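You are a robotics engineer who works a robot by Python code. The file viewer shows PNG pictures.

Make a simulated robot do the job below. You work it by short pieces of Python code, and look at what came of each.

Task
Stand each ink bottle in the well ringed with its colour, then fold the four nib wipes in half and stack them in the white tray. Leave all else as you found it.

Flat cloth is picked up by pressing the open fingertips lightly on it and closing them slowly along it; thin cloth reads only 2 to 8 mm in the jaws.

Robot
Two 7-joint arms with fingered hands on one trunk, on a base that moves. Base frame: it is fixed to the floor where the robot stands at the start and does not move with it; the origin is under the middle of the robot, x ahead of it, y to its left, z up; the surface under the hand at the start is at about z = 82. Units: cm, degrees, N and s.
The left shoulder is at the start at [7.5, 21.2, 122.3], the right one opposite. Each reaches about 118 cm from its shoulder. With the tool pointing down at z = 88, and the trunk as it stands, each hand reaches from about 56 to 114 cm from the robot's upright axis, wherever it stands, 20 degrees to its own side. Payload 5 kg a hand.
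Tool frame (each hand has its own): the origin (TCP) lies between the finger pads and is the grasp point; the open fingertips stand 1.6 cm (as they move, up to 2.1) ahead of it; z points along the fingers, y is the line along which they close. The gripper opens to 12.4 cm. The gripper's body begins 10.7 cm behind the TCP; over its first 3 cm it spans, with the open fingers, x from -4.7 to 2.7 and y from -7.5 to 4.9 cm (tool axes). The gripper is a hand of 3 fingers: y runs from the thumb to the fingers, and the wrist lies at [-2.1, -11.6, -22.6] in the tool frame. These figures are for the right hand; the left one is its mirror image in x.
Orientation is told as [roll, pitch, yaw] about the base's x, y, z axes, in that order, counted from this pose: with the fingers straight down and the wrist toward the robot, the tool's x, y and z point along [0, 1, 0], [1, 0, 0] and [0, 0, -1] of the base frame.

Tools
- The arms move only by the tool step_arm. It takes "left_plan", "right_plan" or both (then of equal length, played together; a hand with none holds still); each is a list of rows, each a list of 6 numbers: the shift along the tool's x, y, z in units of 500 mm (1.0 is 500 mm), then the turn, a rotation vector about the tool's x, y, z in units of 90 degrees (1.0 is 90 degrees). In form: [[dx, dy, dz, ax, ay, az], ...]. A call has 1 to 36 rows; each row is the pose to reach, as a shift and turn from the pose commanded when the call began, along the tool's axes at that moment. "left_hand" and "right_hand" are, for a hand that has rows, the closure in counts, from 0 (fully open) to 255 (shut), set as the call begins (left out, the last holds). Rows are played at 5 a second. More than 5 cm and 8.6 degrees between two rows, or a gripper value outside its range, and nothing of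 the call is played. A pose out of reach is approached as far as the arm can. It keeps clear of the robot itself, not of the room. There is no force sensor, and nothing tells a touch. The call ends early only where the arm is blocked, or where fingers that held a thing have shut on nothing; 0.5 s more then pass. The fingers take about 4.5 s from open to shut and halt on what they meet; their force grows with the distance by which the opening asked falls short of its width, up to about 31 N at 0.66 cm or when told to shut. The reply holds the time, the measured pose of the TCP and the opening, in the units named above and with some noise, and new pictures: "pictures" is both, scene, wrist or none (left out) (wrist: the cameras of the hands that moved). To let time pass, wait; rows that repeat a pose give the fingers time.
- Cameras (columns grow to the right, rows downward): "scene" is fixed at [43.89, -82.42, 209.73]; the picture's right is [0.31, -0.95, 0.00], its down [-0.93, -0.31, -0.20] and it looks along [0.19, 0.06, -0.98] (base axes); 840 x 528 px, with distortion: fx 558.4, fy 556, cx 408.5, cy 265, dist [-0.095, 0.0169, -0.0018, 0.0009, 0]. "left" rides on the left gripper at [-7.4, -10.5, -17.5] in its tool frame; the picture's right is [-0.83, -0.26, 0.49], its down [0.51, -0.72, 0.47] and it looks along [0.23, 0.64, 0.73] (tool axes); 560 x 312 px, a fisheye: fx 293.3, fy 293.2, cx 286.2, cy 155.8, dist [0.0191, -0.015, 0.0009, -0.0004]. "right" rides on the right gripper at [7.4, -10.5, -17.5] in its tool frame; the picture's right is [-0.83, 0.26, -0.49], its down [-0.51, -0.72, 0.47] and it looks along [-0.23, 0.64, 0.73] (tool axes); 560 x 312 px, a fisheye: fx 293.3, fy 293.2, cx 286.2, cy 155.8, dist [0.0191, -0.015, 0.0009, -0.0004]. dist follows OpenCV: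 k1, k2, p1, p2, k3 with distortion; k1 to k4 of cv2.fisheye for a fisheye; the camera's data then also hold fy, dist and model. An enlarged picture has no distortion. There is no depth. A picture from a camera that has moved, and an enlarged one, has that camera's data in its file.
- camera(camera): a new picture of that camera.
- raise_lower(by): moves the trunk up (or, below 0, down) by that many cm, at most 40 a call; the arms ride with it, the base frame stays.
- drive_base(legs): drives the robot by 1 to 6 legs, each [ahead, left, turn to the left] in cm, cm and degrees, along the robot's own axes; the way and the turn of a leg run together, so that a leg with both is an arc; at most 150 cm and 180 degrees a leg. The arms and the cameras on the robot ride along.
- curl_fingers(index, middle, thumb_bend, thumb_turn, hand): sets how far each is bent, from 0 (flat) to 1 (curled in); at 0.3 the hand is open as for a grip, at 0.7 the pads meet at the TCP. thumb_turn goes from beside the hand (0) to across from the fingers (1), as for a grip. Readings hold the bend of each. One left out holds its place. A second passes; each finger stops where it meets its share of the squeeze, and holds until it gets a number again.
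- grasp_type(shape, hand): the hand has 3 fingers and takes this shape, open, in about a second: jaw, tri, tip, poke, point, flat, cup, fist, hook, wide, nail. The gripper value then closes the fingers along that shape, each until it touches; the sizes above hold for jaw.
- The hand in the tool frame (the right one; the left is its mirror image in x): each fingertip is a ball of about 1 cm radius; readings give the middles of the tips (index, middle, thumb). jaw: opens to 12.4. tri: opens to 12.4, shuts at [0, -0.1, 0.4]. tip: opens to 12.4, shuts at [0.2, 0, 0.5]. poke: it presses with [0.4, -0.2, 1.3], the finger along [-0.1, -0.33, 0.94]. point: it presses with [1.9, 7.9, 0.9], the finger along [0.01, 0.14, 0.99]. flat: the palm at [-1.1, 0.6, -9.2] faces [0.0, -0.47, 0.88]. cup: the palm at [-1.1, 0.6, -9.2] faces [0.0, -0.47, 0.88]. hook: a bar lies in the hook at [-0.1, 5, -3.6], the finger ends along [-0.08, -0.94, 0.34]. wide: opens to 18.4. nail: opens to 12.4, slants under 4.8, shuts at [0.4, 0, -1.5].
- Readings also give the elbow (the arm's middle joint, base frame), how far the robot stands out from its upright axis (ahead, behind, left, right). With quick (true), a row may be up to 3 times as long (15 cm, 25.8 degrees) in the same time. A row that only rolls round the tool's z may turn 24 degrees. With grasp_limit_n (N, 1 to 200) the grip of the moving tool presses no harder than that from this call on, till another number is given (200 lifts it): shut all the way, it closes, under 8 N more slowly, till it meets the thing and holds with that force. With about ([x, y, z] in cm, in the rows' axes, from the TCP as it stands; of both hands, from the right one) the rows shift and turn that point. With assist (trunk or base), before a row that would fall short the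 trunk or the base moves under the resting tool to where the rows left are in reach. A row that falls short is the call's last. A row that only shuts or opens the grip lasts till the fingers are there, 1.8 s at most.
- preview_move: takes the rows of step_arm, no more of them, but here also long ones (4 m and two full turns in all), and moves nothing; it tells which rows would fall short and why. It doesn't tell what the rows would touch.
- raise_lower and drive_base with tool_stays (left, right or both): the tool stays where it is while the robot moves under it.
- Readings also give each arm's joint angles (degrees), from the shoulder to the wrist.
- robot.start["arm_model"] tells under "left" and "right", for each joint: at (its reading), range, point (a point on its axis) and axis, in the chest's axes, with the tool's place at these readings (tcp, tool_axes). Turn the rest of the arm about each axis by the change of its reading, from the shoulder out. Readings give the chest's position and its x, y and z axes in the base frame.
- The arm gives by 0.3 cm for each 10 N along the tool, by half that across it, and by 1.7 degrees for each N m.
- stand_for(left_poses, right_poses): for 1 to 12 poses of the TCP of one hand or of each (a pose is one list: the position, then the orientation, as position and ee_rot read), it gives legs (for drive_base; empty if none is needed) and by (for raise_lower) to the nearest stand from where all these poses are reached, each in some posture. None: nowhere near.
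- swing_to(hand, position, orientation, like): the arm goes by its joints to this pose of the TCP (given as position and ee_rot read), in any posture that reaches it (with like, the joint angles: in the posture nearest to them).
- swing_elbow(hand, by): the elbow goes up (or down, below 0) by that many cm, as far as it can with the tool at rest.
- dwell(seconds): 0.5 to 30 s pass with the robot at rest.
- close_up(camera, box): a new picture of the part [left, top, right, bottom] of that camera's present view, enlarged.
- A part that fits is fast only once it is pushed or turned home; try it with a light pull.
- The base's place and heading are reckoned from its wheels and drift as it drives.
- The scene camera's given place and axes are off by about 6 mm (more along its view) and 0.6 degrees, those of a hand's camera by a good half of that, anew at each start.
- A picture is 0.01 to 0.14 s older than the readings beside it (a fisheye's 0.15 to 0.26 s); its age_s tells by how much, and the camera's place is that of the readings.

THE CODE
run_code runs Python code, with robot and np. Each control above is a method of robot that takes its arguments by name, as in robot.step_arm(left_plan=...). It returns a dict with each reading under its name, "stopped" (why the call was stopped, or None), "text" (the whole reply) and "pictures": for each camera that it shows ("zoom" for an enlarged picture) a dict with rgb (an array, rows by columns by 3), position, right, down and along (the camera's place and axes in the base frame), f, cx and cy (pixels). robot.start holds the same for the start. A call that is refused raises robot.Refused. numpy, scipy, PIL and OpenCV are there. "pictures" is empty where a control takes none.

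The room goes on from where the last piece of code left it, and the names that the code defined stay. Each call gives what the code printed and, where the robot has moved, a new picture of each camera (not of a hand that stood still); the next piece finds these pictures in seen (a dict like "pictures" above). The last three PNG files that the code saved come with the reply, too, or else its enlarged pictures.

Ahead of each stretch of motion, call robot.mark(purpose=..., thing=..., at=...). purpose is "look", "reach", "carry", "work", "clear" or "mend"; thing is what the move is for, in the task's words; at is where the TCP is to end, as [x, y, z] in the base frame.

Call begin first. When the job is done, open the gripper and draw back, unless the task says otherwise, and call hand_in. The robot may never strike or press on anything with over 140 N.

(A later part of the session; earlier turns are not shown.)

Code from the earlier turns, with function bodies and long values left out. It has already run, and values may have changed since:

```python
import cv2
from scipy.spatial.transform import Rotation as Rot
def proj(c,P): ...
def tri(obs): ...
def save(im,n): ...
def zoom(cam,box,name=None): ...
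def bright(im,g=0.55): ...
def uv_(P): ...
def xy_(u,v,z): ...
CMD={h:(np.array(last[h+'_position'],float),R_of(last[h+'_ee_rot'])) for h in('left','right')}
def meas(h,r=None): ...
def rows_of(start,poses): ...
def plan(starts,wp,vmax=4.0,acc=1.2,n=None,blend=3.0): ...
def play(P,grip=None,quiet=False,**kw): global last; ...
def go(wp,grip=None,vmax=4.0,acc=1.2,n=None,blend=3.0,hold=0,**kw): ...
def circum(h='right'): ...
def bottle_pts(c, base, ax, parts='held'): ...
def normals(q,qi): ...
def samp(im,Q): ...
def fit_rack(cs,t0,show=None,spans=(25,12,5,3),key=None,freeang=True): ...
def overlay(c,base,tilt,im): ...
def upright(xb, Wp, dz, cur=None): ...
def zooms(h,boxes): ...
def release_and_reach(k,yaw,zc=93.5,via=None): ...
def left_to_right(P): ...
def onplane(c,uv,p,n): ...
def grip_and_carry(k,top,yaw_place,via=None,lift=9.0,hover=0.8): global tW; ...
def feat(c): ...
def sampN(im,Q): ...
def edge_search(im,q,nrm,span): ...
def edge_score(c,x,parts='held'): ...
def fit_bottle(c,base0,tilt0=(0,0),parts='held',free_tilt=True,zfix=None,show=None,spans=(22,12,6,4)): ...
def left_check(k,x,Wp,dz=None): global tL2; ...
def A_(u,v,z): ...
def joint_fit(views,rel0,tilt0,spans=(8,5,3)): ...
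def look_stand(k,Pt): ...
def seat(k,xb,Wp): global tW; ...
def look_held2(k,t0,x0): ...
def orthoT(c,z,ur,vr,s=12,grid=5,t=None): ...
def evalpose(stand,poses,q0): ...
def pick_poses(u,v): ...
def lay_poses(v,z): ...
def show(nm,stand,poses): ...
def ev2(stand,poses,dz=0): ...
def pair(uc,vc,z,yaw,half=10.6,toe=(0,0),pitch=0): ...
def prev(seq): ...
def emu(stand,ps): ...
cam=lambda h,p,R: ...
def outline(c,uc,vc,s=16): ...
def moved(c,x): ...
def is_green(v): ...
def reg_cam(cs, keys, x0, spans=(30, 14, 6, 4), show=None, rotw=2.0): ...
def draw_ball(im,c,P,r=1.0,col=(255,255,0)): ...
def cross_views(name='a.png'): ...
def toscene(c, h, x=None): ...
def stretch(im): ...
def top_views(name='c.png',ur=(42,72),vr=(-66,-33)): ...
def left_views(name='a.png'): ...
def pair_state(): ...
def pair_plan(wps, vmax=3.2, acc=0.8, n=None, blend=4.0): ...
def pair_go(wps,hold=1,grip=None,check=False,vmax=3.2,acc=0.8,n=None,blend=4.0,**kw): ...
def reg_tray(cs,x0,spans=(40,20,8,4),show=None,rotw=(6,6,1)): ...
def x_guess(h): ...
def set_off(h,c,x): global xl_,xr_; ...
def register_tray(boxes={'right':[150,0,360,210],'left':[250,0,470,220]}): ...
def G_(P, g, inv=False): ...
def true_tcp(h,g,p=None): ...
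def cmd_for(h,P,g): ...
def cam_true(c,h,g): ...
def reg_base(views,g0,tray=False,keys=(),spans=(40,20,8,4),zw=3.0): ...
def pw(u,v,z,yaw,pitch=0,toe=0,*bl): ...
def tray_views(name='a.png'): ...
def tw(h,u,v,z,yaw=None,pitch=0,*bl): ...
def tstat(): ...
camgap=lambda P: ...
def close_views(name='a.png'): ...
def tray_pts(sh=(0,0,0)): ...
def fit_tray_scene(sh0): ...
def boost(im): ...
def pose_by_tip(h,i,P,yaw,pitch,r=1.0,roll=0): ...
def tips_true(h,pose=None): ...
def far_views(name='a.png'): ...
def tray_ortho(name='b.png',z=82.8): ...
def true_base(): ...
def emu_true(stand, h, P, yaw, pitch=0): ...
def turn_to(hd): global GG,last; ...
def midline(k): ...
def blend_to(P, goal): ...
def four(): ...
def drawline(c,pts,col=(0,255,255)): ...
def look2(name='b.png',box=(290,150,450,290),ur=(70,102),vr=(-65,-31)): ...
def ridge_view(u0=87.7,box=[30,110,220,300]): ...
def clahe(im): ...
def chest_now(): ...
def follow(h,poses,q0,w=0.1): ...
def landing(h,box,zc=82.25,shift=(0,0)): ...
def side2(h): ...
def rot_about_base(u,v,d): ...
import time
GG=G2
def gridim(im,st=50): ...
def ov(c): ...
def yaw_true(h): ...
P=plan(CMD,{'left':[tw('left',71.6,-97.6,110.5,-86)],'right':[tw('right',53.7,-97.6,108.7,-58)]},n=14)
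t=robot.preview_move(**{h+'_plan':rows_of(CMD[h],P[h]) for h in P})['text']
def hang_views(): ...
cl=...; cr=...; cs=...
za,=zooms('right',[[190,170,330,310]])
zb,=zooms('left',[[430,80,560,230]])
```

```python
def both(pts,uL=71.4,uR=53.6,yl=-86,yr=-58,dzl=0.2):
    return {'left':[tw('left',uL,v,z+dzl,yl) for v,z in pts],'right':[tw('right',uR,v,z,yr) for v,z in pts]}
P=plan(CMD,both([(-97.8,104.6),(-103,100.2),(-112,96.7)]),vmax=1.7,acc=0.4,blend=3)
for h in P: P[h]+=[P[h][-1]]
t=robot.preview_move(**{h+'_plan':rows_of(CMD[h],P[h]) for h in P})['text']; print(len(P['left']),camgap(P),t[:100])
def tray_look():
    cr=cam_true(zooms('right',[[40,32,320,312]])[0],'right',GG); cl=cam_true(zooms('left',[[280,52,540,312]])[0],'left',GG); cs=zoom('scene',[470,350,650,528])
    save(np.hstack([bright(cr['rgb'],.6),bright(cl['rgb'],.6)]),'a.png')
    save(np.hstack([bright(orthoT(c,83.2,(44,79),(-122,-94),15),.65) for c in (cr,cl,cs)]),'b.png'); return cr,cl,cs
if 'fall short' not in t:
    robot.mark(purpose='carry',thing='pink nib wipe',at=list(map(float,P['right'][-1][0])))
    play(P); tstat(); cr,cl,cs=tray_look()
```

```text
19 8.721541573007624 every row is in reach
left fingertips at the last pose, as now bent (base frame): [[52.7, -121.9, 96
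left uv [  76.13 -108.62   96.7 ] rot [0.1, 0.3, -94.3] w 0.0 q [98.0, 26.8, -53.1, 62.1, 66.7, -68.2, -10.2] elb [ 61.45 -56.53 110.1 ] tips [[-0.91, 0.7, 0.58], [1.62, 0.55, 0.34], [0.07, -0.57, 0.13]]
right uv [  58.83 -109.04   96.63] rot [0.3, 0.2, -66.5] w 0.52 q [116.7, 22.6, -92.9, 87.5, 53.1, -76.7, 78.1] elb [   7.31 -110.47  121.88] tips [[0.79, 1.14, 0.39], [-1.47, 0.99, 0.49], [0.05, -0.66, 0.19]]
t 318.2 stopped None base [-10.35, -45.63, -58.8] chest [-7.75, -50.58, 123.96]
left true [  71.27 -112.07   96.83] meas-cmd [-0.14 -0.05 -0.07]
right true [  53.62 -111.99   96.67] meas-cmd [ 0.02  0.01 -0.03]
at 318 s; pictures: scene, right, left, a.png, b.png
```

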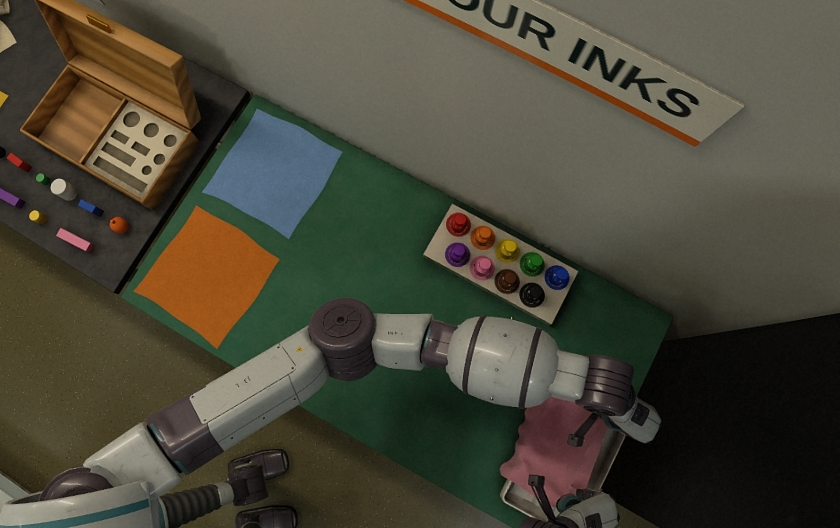

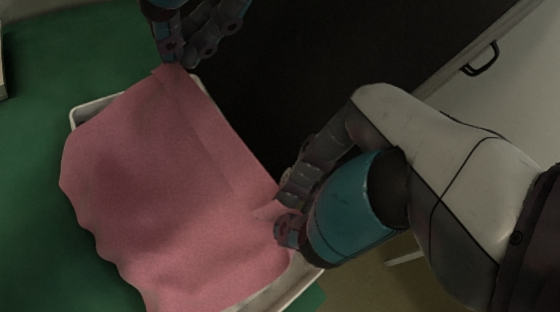

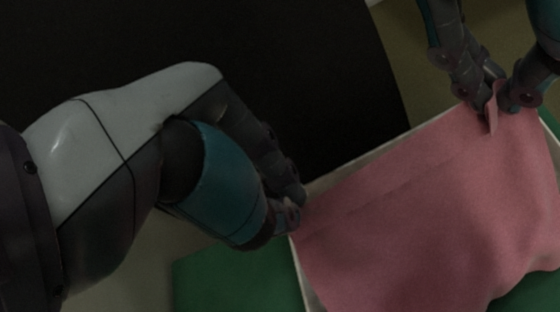

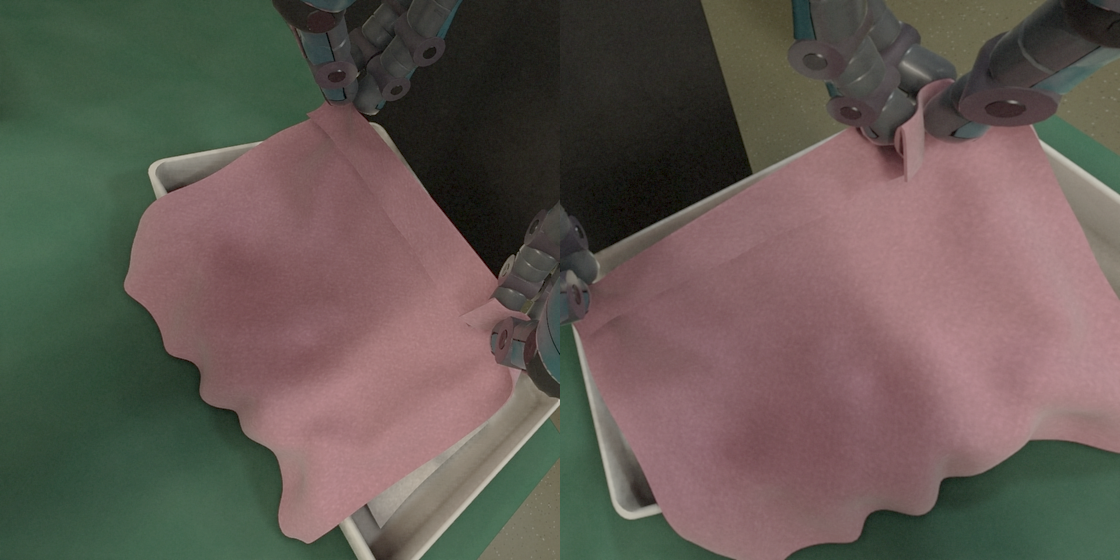

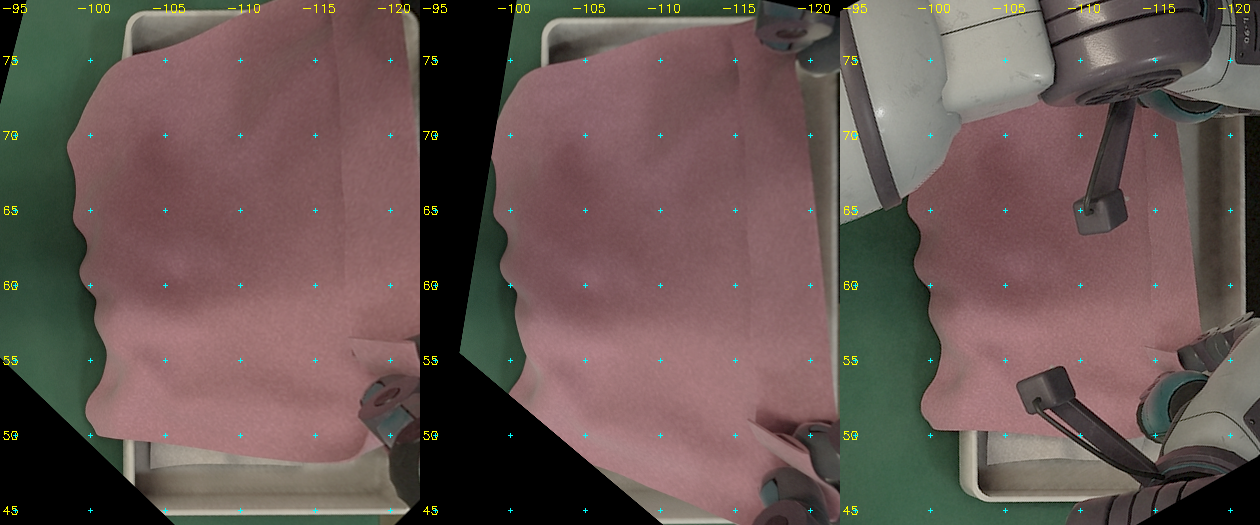

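```python
P=plan(CMD,both([(-118.5,96.0)]),vmax=1.3,acc=0.4)
for h in P: P[h]+=[P[h][-1]]
play(P); tstat(); cr,cl,cs=tray_look()
```

```text
left uv [  76.35 -115.16   95.98] rot [0.1, 0.3, -94.4] w 0.0 q [102.1, 17.3, -53.2, 46.1, 66.2, -65.3, -16.2] elb [ 58.04 -64.03 112.28] tips [[-0.91, 0.7, 0.58], [1.62, 0.55, 0.34], [0.07, -0.57, 0.13]]
right uv [  59.03 -115.56   95.98] rot [0.2, 0.2, -66.5] w 0.52 q [116.2, 23.5, -92.7, 80.2, 54.4, -71.9, 71.3] elb [   6.57 -110.85  121.39] tips [[0.79, 1.14, 0.39], [-1.47, 0.99, 0.49], [0.05, -0.66, 0.19]]
t 320.4 stopped None base [-10.35, -45.63, -58.8] chest [-7.74, -50.59, 123.87]
left true [  71.19 -118.62   96.11] meas-cmd [-0.22 -0.09 -0.09]
right true [  53.52 -118.51   96.02] meas-cmd [-0.08  0.    0.02]
at 320 s; pictures: scene, right, left, a.png, b.png
```

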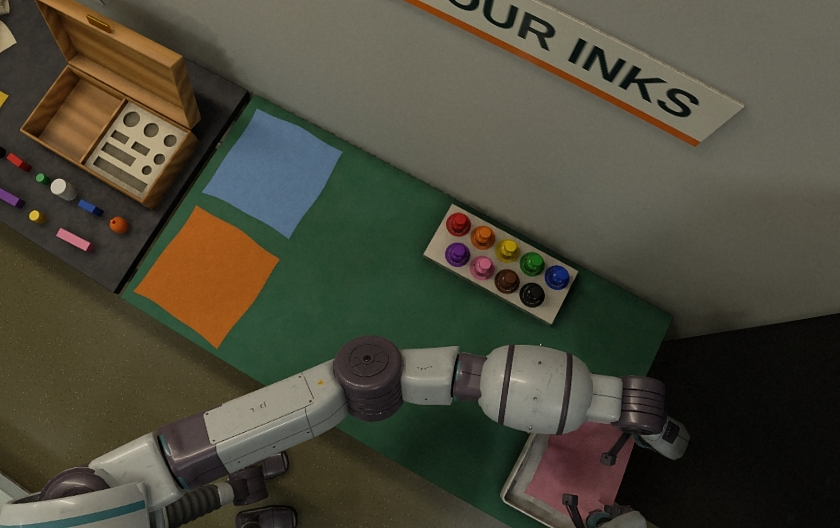

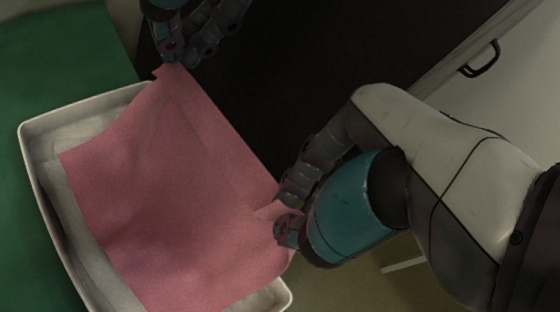

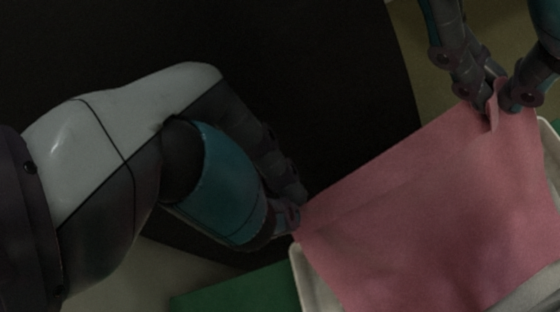

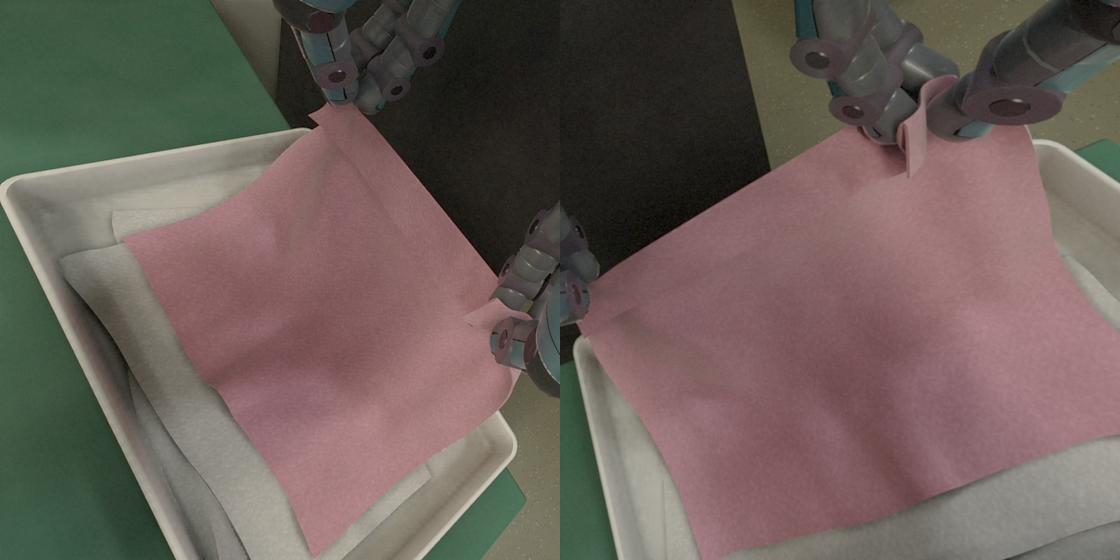

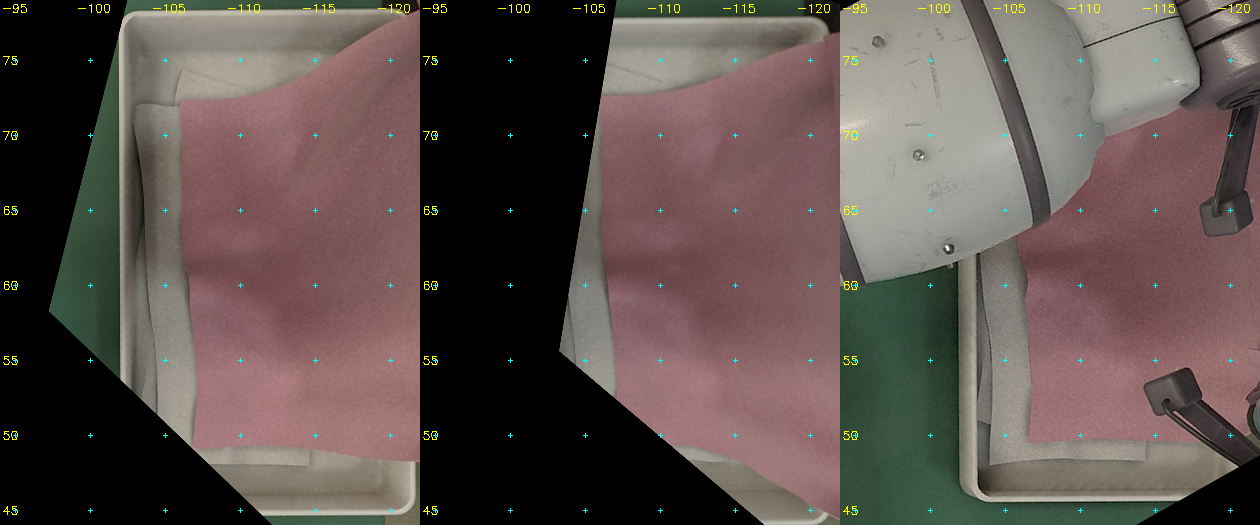

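```python
wp={'left':[tw('left',71.2,-117.3,93.2,-86),tw('left',70.9,-112.6,90.8,-86),tw('left',70.7,-108.9,88.5,-86),tw('left',70.7,-109.2,86.0,-86)],
    'right':[tw('right',53.5,-117.3,93.0,-48),tw('right',53.4,-112.7,90.6,-24),tw('right',53.3,-109.0,88.2,-4),tw('right',53.3,-109.2,85.9,0)]}
def sync_path(wp,steps):
    # both hands pass their waypoints together; smooth spline through them
    from scipy.interpolate import PchipInterpolator
    from scipy.spatial.transform import RotationSpline
    T=np.r_[0,np.cumsum(steps)].astype(float); N=int(T[-1]); s=np.arange(1,N+1)/N
    ease=lambda x:np.interp(x,np.linspace(0,1,101),np.r_[0,np.cumsum(np.minimum(1,np.minimum(np.linspace(.005,.995,100)/0.15+0.1,(1-np.linspace(.005,.995,100))/0.2+0.1)))]/np.sum(np.minimum(1,np.minimum(np.linspace(.005,.995,100)/0.15+0.1,(1-np.linspace(.005,.995,100))/0.2+0.1))))
    tt=ease(s)*T[-1]; P={}
    for h,w in wp.items():
        ps=np.array([CMD[h][0]]+[x[0] for x in w]); rv=np.array([[0,0,0]]+[Rot.from_matrix(x[1]@CMD[h][1].T).as_rotvec() for x in w])
        fp=PchipInterpolator(T,ps); fr=PchipInterpolator(T,rv)
        P[h]=[(fp(t),Rot.from_rotvec(fr(t)).as_matrix()@CMD[h][1]) for t in tt]
    return P
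P=sync_path(wp,[3,5,4,3])
for h in P: P[h]+=[P[h][-1]]
t=robot.preview_move(**{h+'_plan':rows_of(CMD[h],P[h]) for h in P})['text']; print(len(P['left']),camgap(P),t[:100])
if 'fall short' not in t:
    robot.mark(purpose='work',thing='pink nib wipe',at=list(map(float,P['right'][-1][0])))
    play(P); tstat(); cr,cl,cs=tray_look()
```

```text
16 9.19524238737068 every row is in reach
left fingertips at the last pose, as now bent (base frame): [[52.4, -119.0, 85
left uv [  75.34 -105.85   85.86] rot [0.2, 0.2, -94.4] w 0.0 q [89.6, 29.5, -53.9, 65.6, 65.1, -61.3, -10.6] elb [ 60.81 -52.78 104.51] tips [[-0.91, 0.7, 0.58], [1.62, 0.55, 0.34], [0.07, -0.57, 0.13]]
right uv [  58.38 -106.25   85.91] rot [0.1, -0.1, -8.7] w 0.49 q [108.8, 27.2, -93.9, 82.1, 78.4, -44.0, 7.8] elb [   3.22 -111.5   115.81] tips [[0.79, 1.14, 0.39], [-1.55, 0.86, 0.32], [0.05, -0.66, 0.19]]
t 324.3 stopped None base [-10.35, -45.63, -58.8] chest [-7.76, -50.58, 123.95]
left true [  70.6  -109.27   85.99] meas-cmd [-0.1  -0.06 -0.01]
right true [  53.3  -109.19   85.95] meas-cmd [-0.    0.01  0.05]
at 324 s; pictures: scene, right, left, a.png, b.png
```

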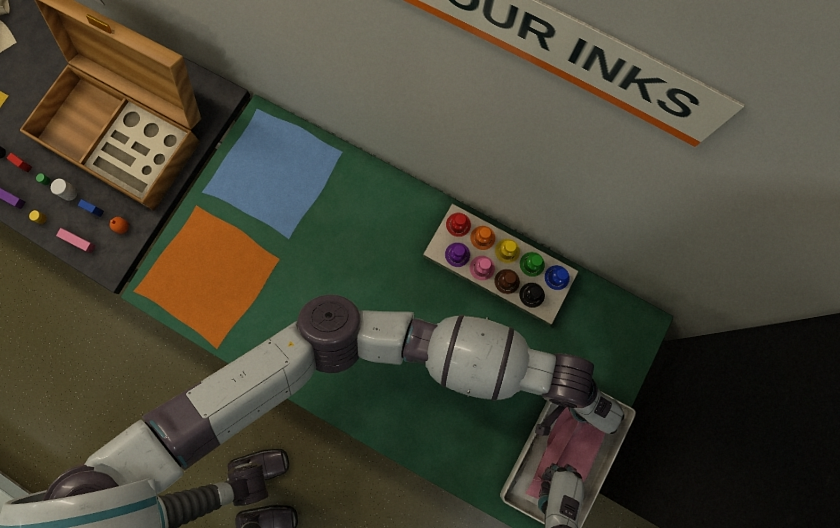

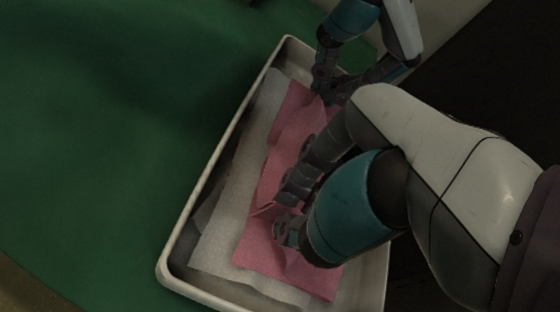

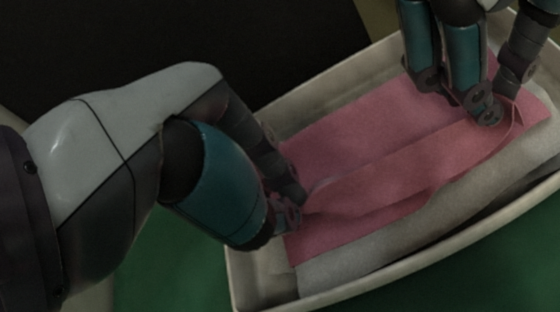

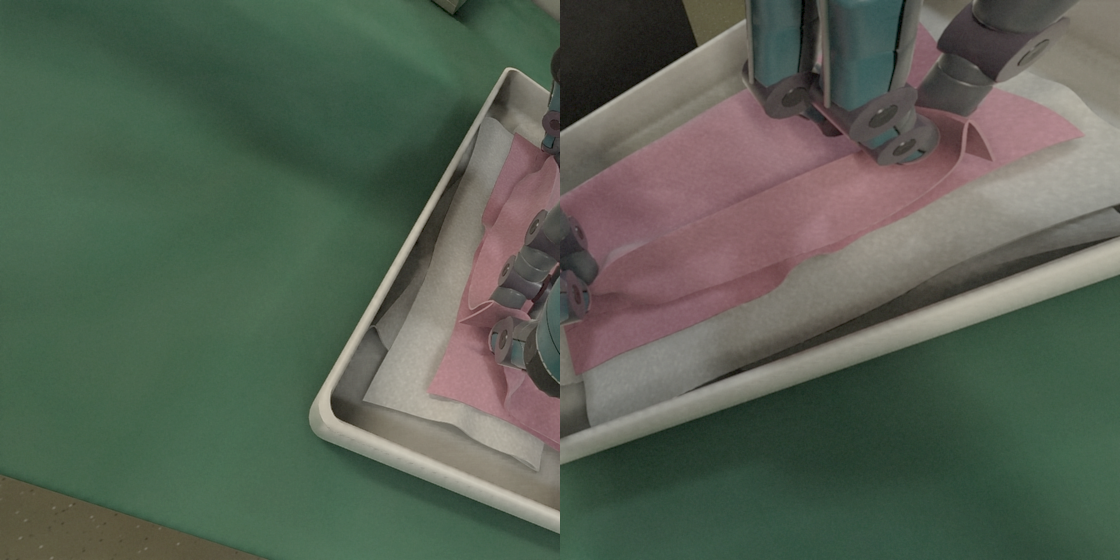

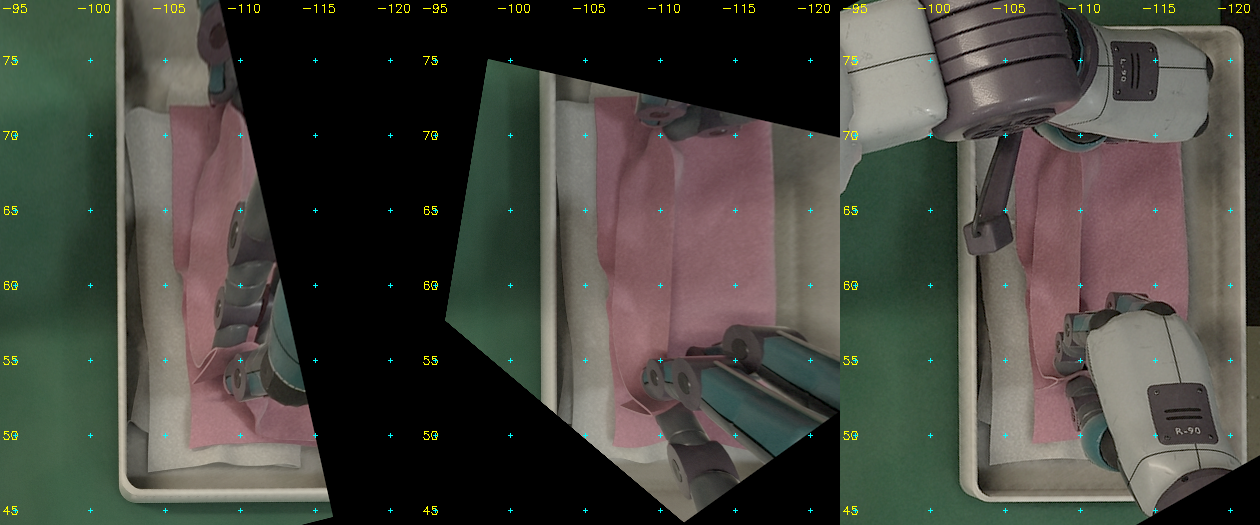

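```python
za,=zooms('right',[[275,55,365,145]]); zb,=zooms('left',[[260,170,370,280]]); zc,=zooms('right',[[225,180,355,310]]); zd,=zooms('left',[[430,60,555,185]])
save(np.vstack([np.hstack([clahe(za['rgb']),clahe(zb['rgb'])]),np.hstack([clahe(zc['rgb']),clahe(zd['rgb'])])]),'a.png')
```

```text
at 324 s; pictures: a.png
```

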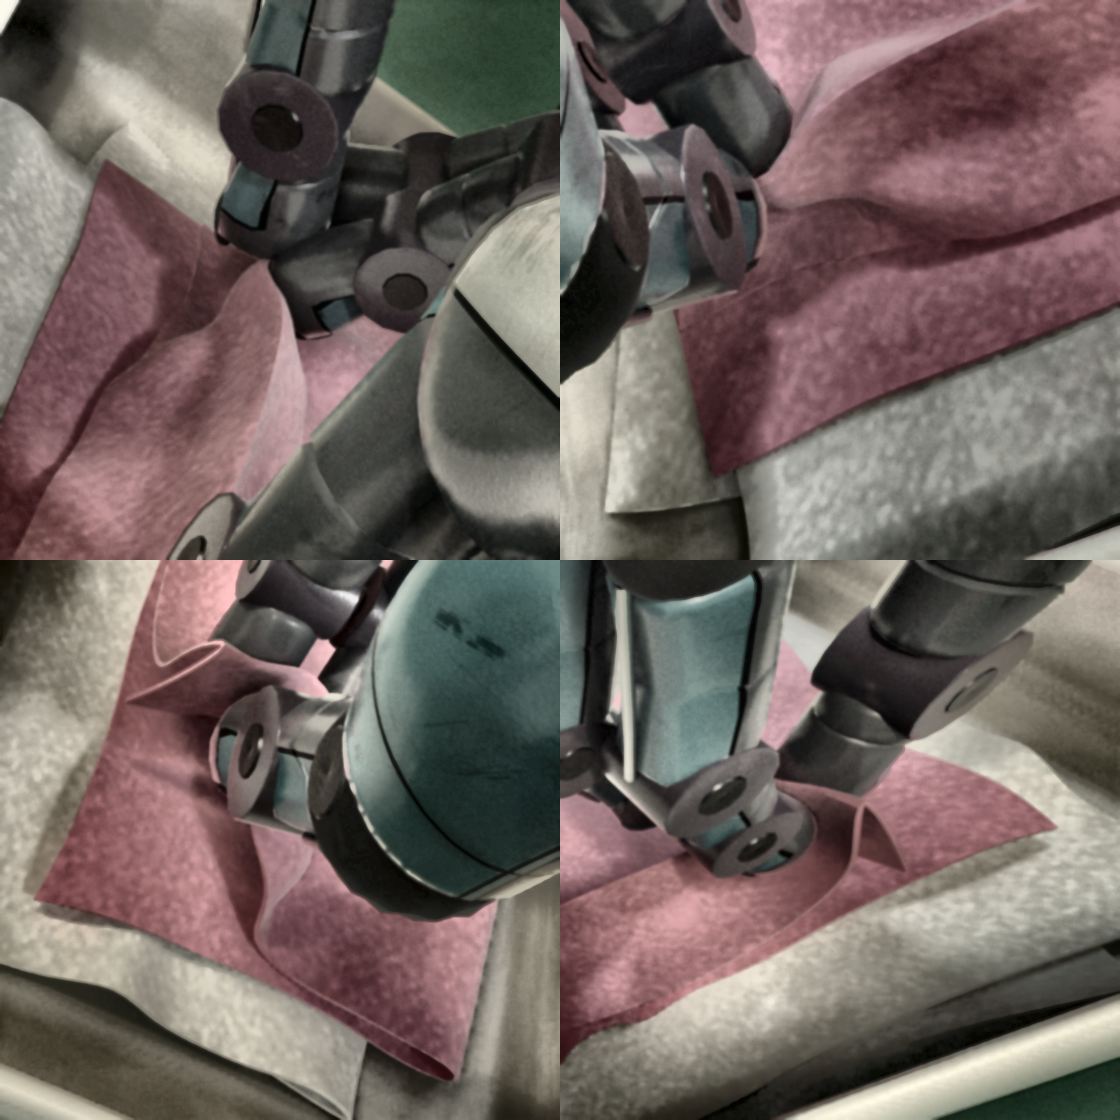

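```python
P=sync_path({'left':[tw('left',70.7,-107.0,86.6,-86),tw('left',70.6,-107.5,85.9,-86)],'right':[tw('right',53.2,-107.9,86.1,0),tw('right',53.2,-108.0,85.9,0)]},[4,2])
play(P)
robot.mark(purpose='clear',thing='pink nib wipe',at=list(map(float,tw('right',53.2,-108,93,0)[0])))
Pq=plan(CMD,{'left':[tw('left',70.6,-107.5,93,-86)],'right':[tw('right',53.2,-108,93,0)]},vmax=1.8,acc=0.4)
P={h:[CMD[h]]+Pq[h] for h in Pq}
play(P,{'left':156,'right':156}); tstat()
def tray_look2():
    cr=cam_true(zooms('right',[[110,60,362,312]])[0],'right',GG); cl=cam_true(zooms('left',[[280,52,540,312]])[0],'left',GG); cs=zoom('scene',[470,350,650,528])
    save(np.hstack([bright(cr['rgb'],.6),bright(cl['rgb'],.6)]),'a.png')
    save(np.hstack([bright(orthoT(c,83.5,(44,79),(-122,-98),17),.65) for c in (cr,cl,cs)]),'b.png'); return cr,cl,cs
cr,cl,cs=tray_look2()
```

```text
left uv [  75.14 -104.19   85.77] rot [0.1, 0.2, -94.4] w 0.0 q [88.3, 31.5, -53.3, 68.9, 65.0, -61.7, -9.6] elb [ 61.27 -50.99 104.01] tips [[-0.91, 0.7, 0.58], [1.62, 0.55, 0.34], [0.07, -0.57, 0.13]]
right uv [  58.25 -105.     85.91] rot [0.1, -0.1, -8.7] w 0.49 q [108.8, 27.3, -94.0, 83.8, 76.7, -44.3, 10.1] elb [   3.22 -111.5   115.81] tips [[0.79, 1.14, 0.39], [-1.55, 0.86, 0.32], [0.05, -0.66, 0.19]]
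t 326.0 stopped None base [-10.35, -45.63, -58.8] chest [-7.74, -50.57, 123.95]
left uv [  75.16 -104.13   92.8 ] rot [0.2, 0.2, -94.4] w 4.65 q [92.6, 32.6, -52.9, 71.4, 66.4, -66.6, -7.4] elb [ 62.4  -51.04 107.  ] tips [[-0.82, 3.3, 0.53], [1.66, 3.29, 0.52], [-0.02, -3.4, 0.32]]
right uv [  58.2  -105.11   92.97] rot [0.1, -0.1, -8.7] w 4.64 q [113.1, 28.3, -91.9, 86.0, 79.9, -48.9, 10.3] elb [   2.71 -112.12  119.2 ] tips [[0.74, 3.36, 0.49], [-1.62, 3.37, 0.51], [0.05, -3.51, 0.39]]
t 329.3 stopped None base [-10.35, -45.63, -58.8] chest [-7.75, -50.59, 123.92]
left true [  70.51 -107.54   92.93] meas-cmd [-0.1  -0.02 -0.07]
right true [  53.17 -108.03   93.01] meas-cmd [-0.03 -0.03  0.01]
at 329 s; pictures: scene, right, left, a.png, b.png
```

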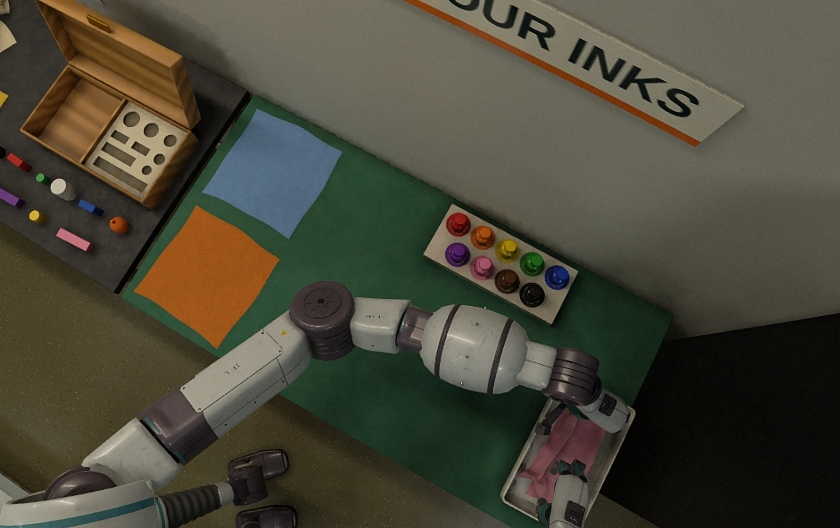

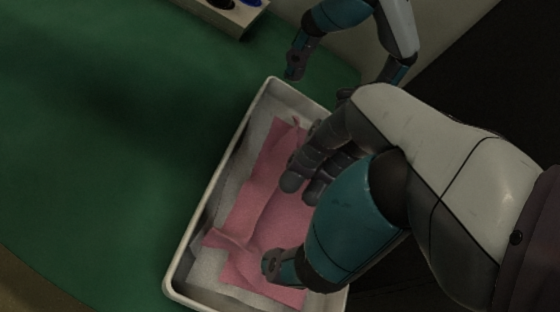

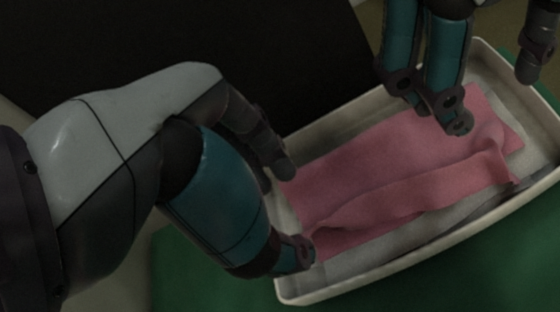

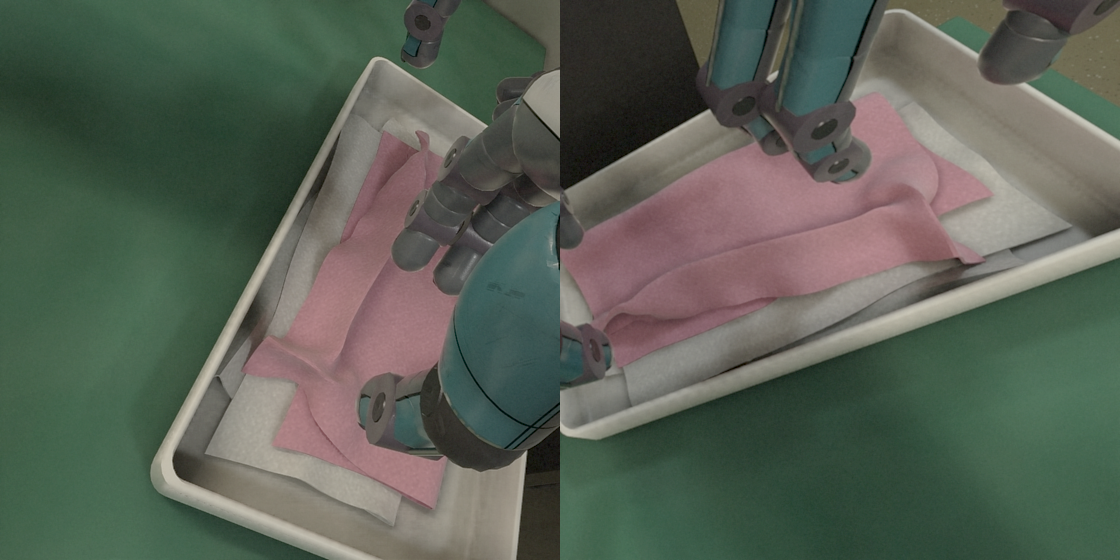

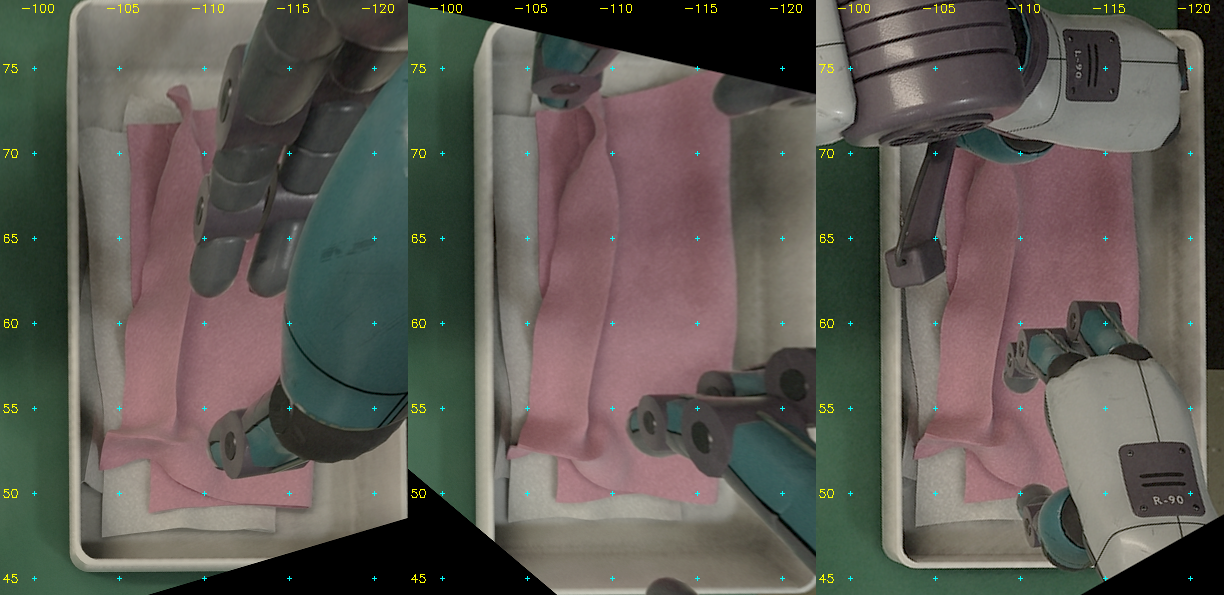

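```python
cr=cam_true(zooms('right',[[240,95,340,195]])[0],'right',GG); cl=cam_true(zooms('left',[[270,180,380,290]])[0],'left',GG)
cr2=cam_true(zooms('right',[[185,190,295,300]])[0],'right',GG); cl2=cam_true(zooms('left',[[440,95,550,205]])[0],'left',GG)
save(np.vstack([np.hstack([gridim(clahe(cr['rgb'])),gridim(clahe(cl['rgb']))]),np.hstack([gridim(clahe(cr2['rgb'])),gridim(clahe(cl2['rgb']))])]),'a.png')
```

```text
at 329 s; pictures: a.png
```

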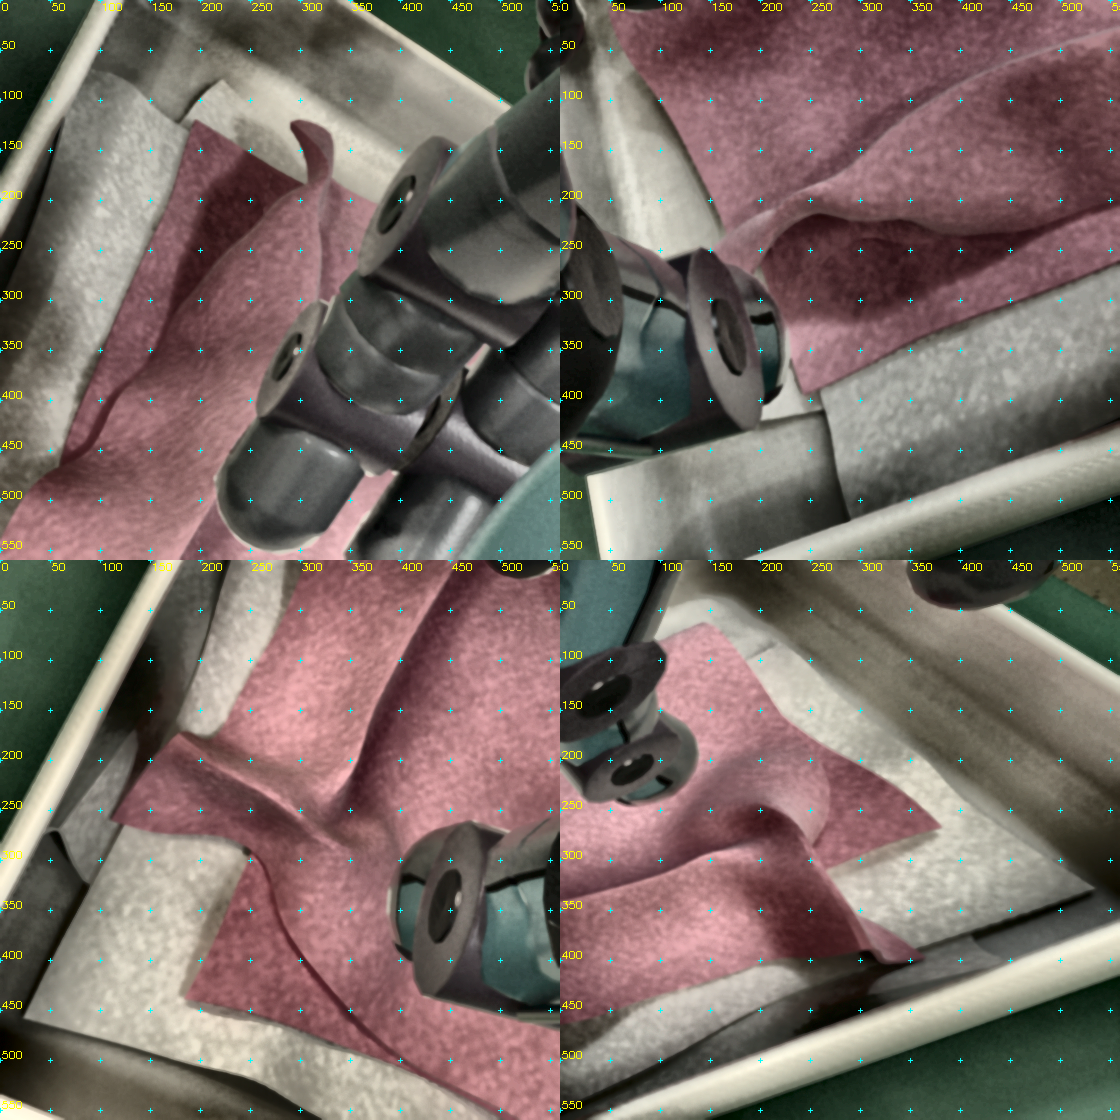

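```python
SL=(70.6,-112.6); SR=(56.4,-106.7)
robot.mark(purpose='work',thing='pink nib wipe',at=list(map(float,tw('left',*SL,84.6,-88)[0])))
P=plan(CMD,{'left':[tw('left',*SL,88.5,-88,0.7),tw('left',*SL,84.65,-88,0.7)],'right':[tw('right',*SR,88.5,5,0.4),tw('right',*SR,84.65,5,0.4)]},vmax=1.6,acc=0.5,blend=2)
for h in P: P[h]+=[P[h][-1]]
t=robot.preview_move(**{h+'_plan':rows_of(CMD[h],P[h]) for h in P})['text']; print(len(P['left']),camgap(P),t[:60])
if 'fall short' not in t:
    play(P,{'left':212,'right':212},grasp_limit_n=22); tstat(); print(tips_true('left'),tips_true('right'))
    save(np.vstack([side2('left'),side2('right')]),'a.png')
```

```text
11 17.484066225131134 every row is in reach
left fingertips at the last pose, as n
left uv [  75.44 -109.25   84.51] rot [0.1, 0.8, -96.6] w 2.15 q [91.6, 24.2, -53.8, 56.9, 66.3, -60.6, -16.7] elb [ 59.34 -57.17 104.78] tips [[-0.81, 1.94, 0.57], [1.65, 2.01, 0.55], [-0.02, -2.12, 0.28]]
right uv [  61.36 -103.58   84.63] rot [0.1, 0.5, -3.6] w 2.05 q [108.2, 22.6, -93.8, 77.7, 82.2, -44.2, 1.0] elb [   6.79 -110.    114.9 ] tips [[0.77, 2.05, 0.48], [-1.51, 1.97, 0.56], [-0.07, -2.27, 0.42]]
t 332.0 stopped None base [-10.35, -45.63, -58.8] chest [-7.74, -50.6, 123.82]
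left true [  70.55 -112.67   84.64] meas-cmd [-0.06 -0.06 -0.01]
right true [  56.39 -106.66   84.67] meas-cmd [-0.    0.04  0.02]
[[  69.81 -114.63   83.04]
 [  72.27 -114.61   83.06]
 [  70.46 -110.55   83.24]] [[  58.36 -105.71   83.17]
 [  58.48 -107.99   83.09]
 [  54.13 -106.92   83.12]]
at 332 s; pictures: scene, right, left, a.png
```

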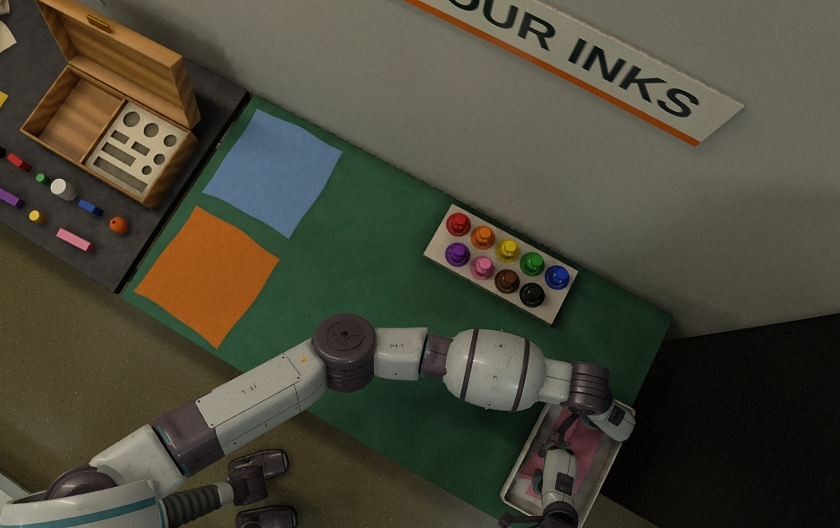

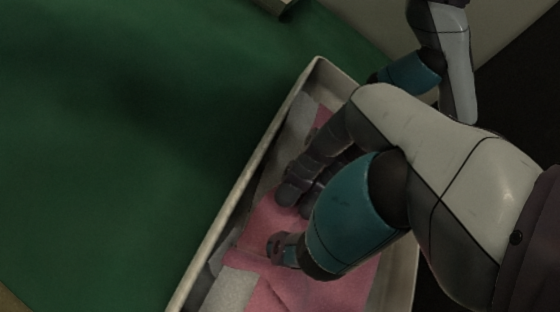

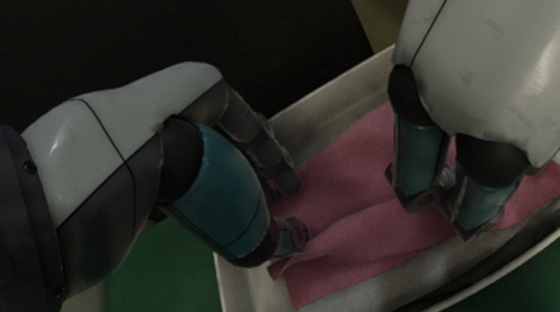

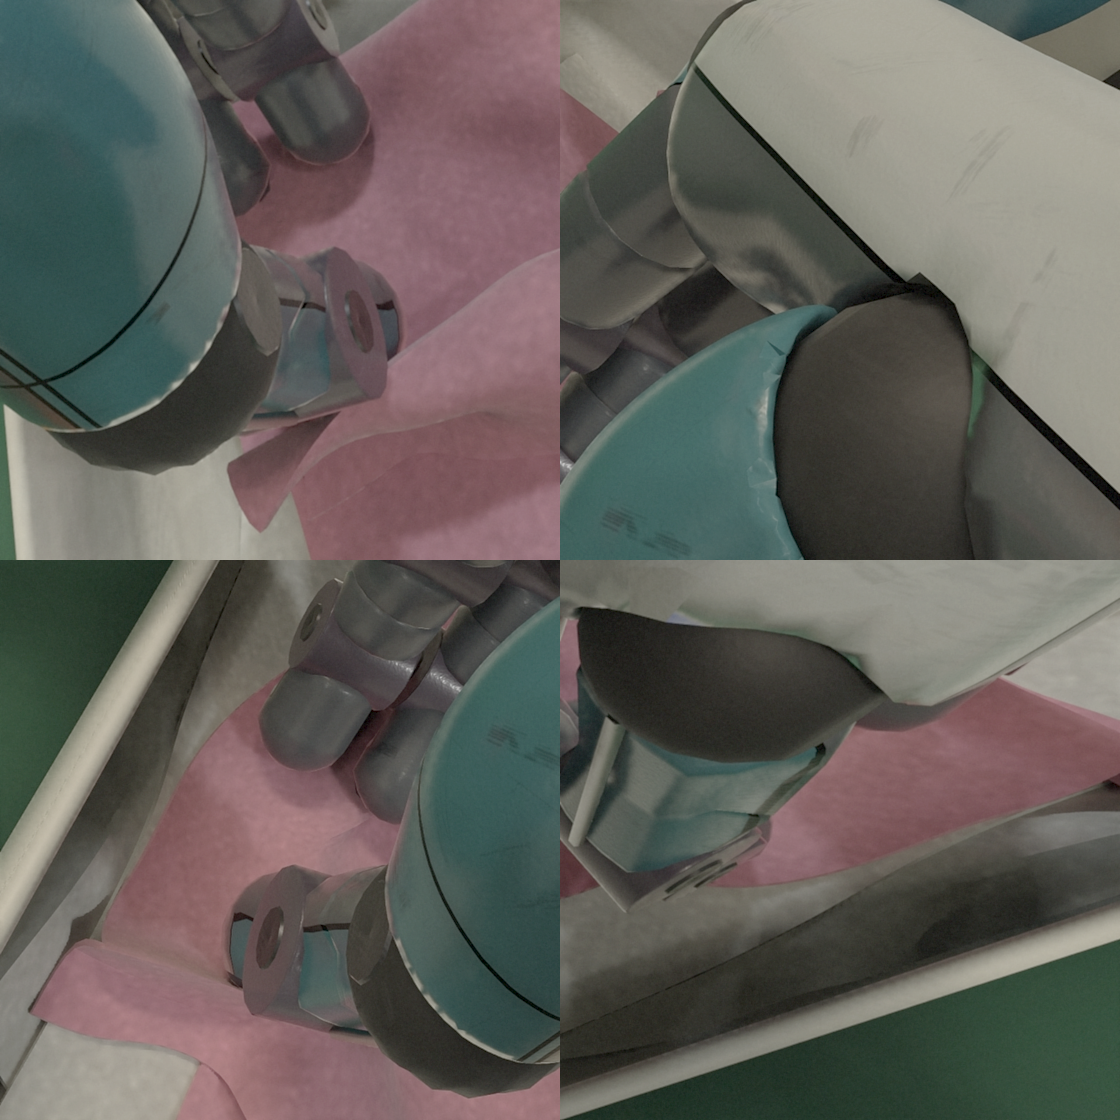

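```python
go({'left':[tw('left',*SL,84.2,-88,-0.6)],'right':[tw('right',*SR,84.22,5,0.2)]},n=2,hold=1); tstat()
dz={h:meas(h)[0][2]-CMD[h][0][2] for h in CMD}
zs={'left':84.2+min(0,dz['left']-0.12)*(1 if dz['left']<0.06 else 0),'right':84.22+min(0,dz['right']-0.12)*(1 if dz['right']<0.06 else 0)}; print(dz,zs)
N=9; P={'left':[tw('left',SL[0]-0.09*(i+1)/N,SL[1]+2.5*(i+1)/N,zs['left'],-88,-0.6+1.0*(i+1)/N) for i in range(N)],'right':[tw('right',SR[0]-2.5*(i+1)/N,SR[1]-0.2*(i+1)/N,zs['right'],5,0.2) for i in range(N)]}
for h in P: P[h]+=[P[h][-1]]
play(P,{'left':110,'right':110}); tstat(); print(tips_true('left'),tips_true('right'))
save(np.vstack([side2('left'),side2('right')]),'a.png')
```

```text
left uv [  75.39 -109.26   84.32] rot [0.2, -0.5, -96.6] w 1.87 q [91.3, 25.0, -54.8, 57.6, 67.2, -58.7, -16.5] elb [ 59.51 -56.51 104.8 ] tips [[-0.75, 1.84, 0.47], [1.65, 2.01, 0.55], [-0.04, -2.07, 0.36]]
right uv [  61.3  -103.56   84.31] rot [0.0, 0.5, -3.6] w 2.05 q [107.8, 22.6, -93.9, 77.5, 82.0, -43.9, 0.9] elb [   6.8  -109.96  114.71] tips [[0.77, 2.05, 0.48], [-1.51, 1.97, 0.56], [-0.07, -2.27, 0.42]]
t 333.1 stopped None base [-10.35, -45.64, -58.8] chest [-7.8, -50.52, 123.91]
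left true [  70.5  -112.68   84.45] meas-cmd [-0.11 -0.06  0.25]
right true [  56.34 -106.63   84.35] meas-cmd [-0.05  0.08  0.13]
{'left': np.float64(0.24829552631868523), 'right': np.float64(0.1282955263186949)} {'left': 84.2, 'right': 84.22}
left uv [  75.13 -106.79   84.22] rot [-0.1, 0.4, -96.4] w 7.0 q [89.8, 27.9, -54.5, 62.3, 66.9, -60.1, -14.5] elb [ 60.25 -54.03 104.21] tips [[-0.99, 4.52, 0.48], [1.61, 4.52, 0.54], [0.01, -4.64, 0.38]]
right uv [  58.85 -103.88   84.3 ] rot [0.0, 0.0, -3.6] w 4.15 q [107.4, 25.9, -93.8, 81.7, 80.5, -43.5, 2.2] elb [   4.24 -110.99  114.59] tips [[0.84, 2.68, 0.54], [-1.62, 3.74, 0.5], [0.04, -2.82, 0.46]]
t 335.6 stopped None base [-10.35, -45.63, -58.8] chest [-7.79, -50.53, 123.91]
left true [  70.36 -110.2    84.35] meas-cmd [-0.16 -0.08  0.15]
right true [  53.87 -106.84   84.34] meas-cmd [-0.02  0.07  0.12]
[[  69.54 -114.75   82.84]
 [  72.14 -114.65   82.77]
 [  70.19 -105.56   82.85]] [[  56.47 -105.77   82.8 ]
 [  57.74 -108.13   82.84]
 [  51.06 -107.04   82.73]]
at 336 s; pictures: scene, right, left, a.png
```

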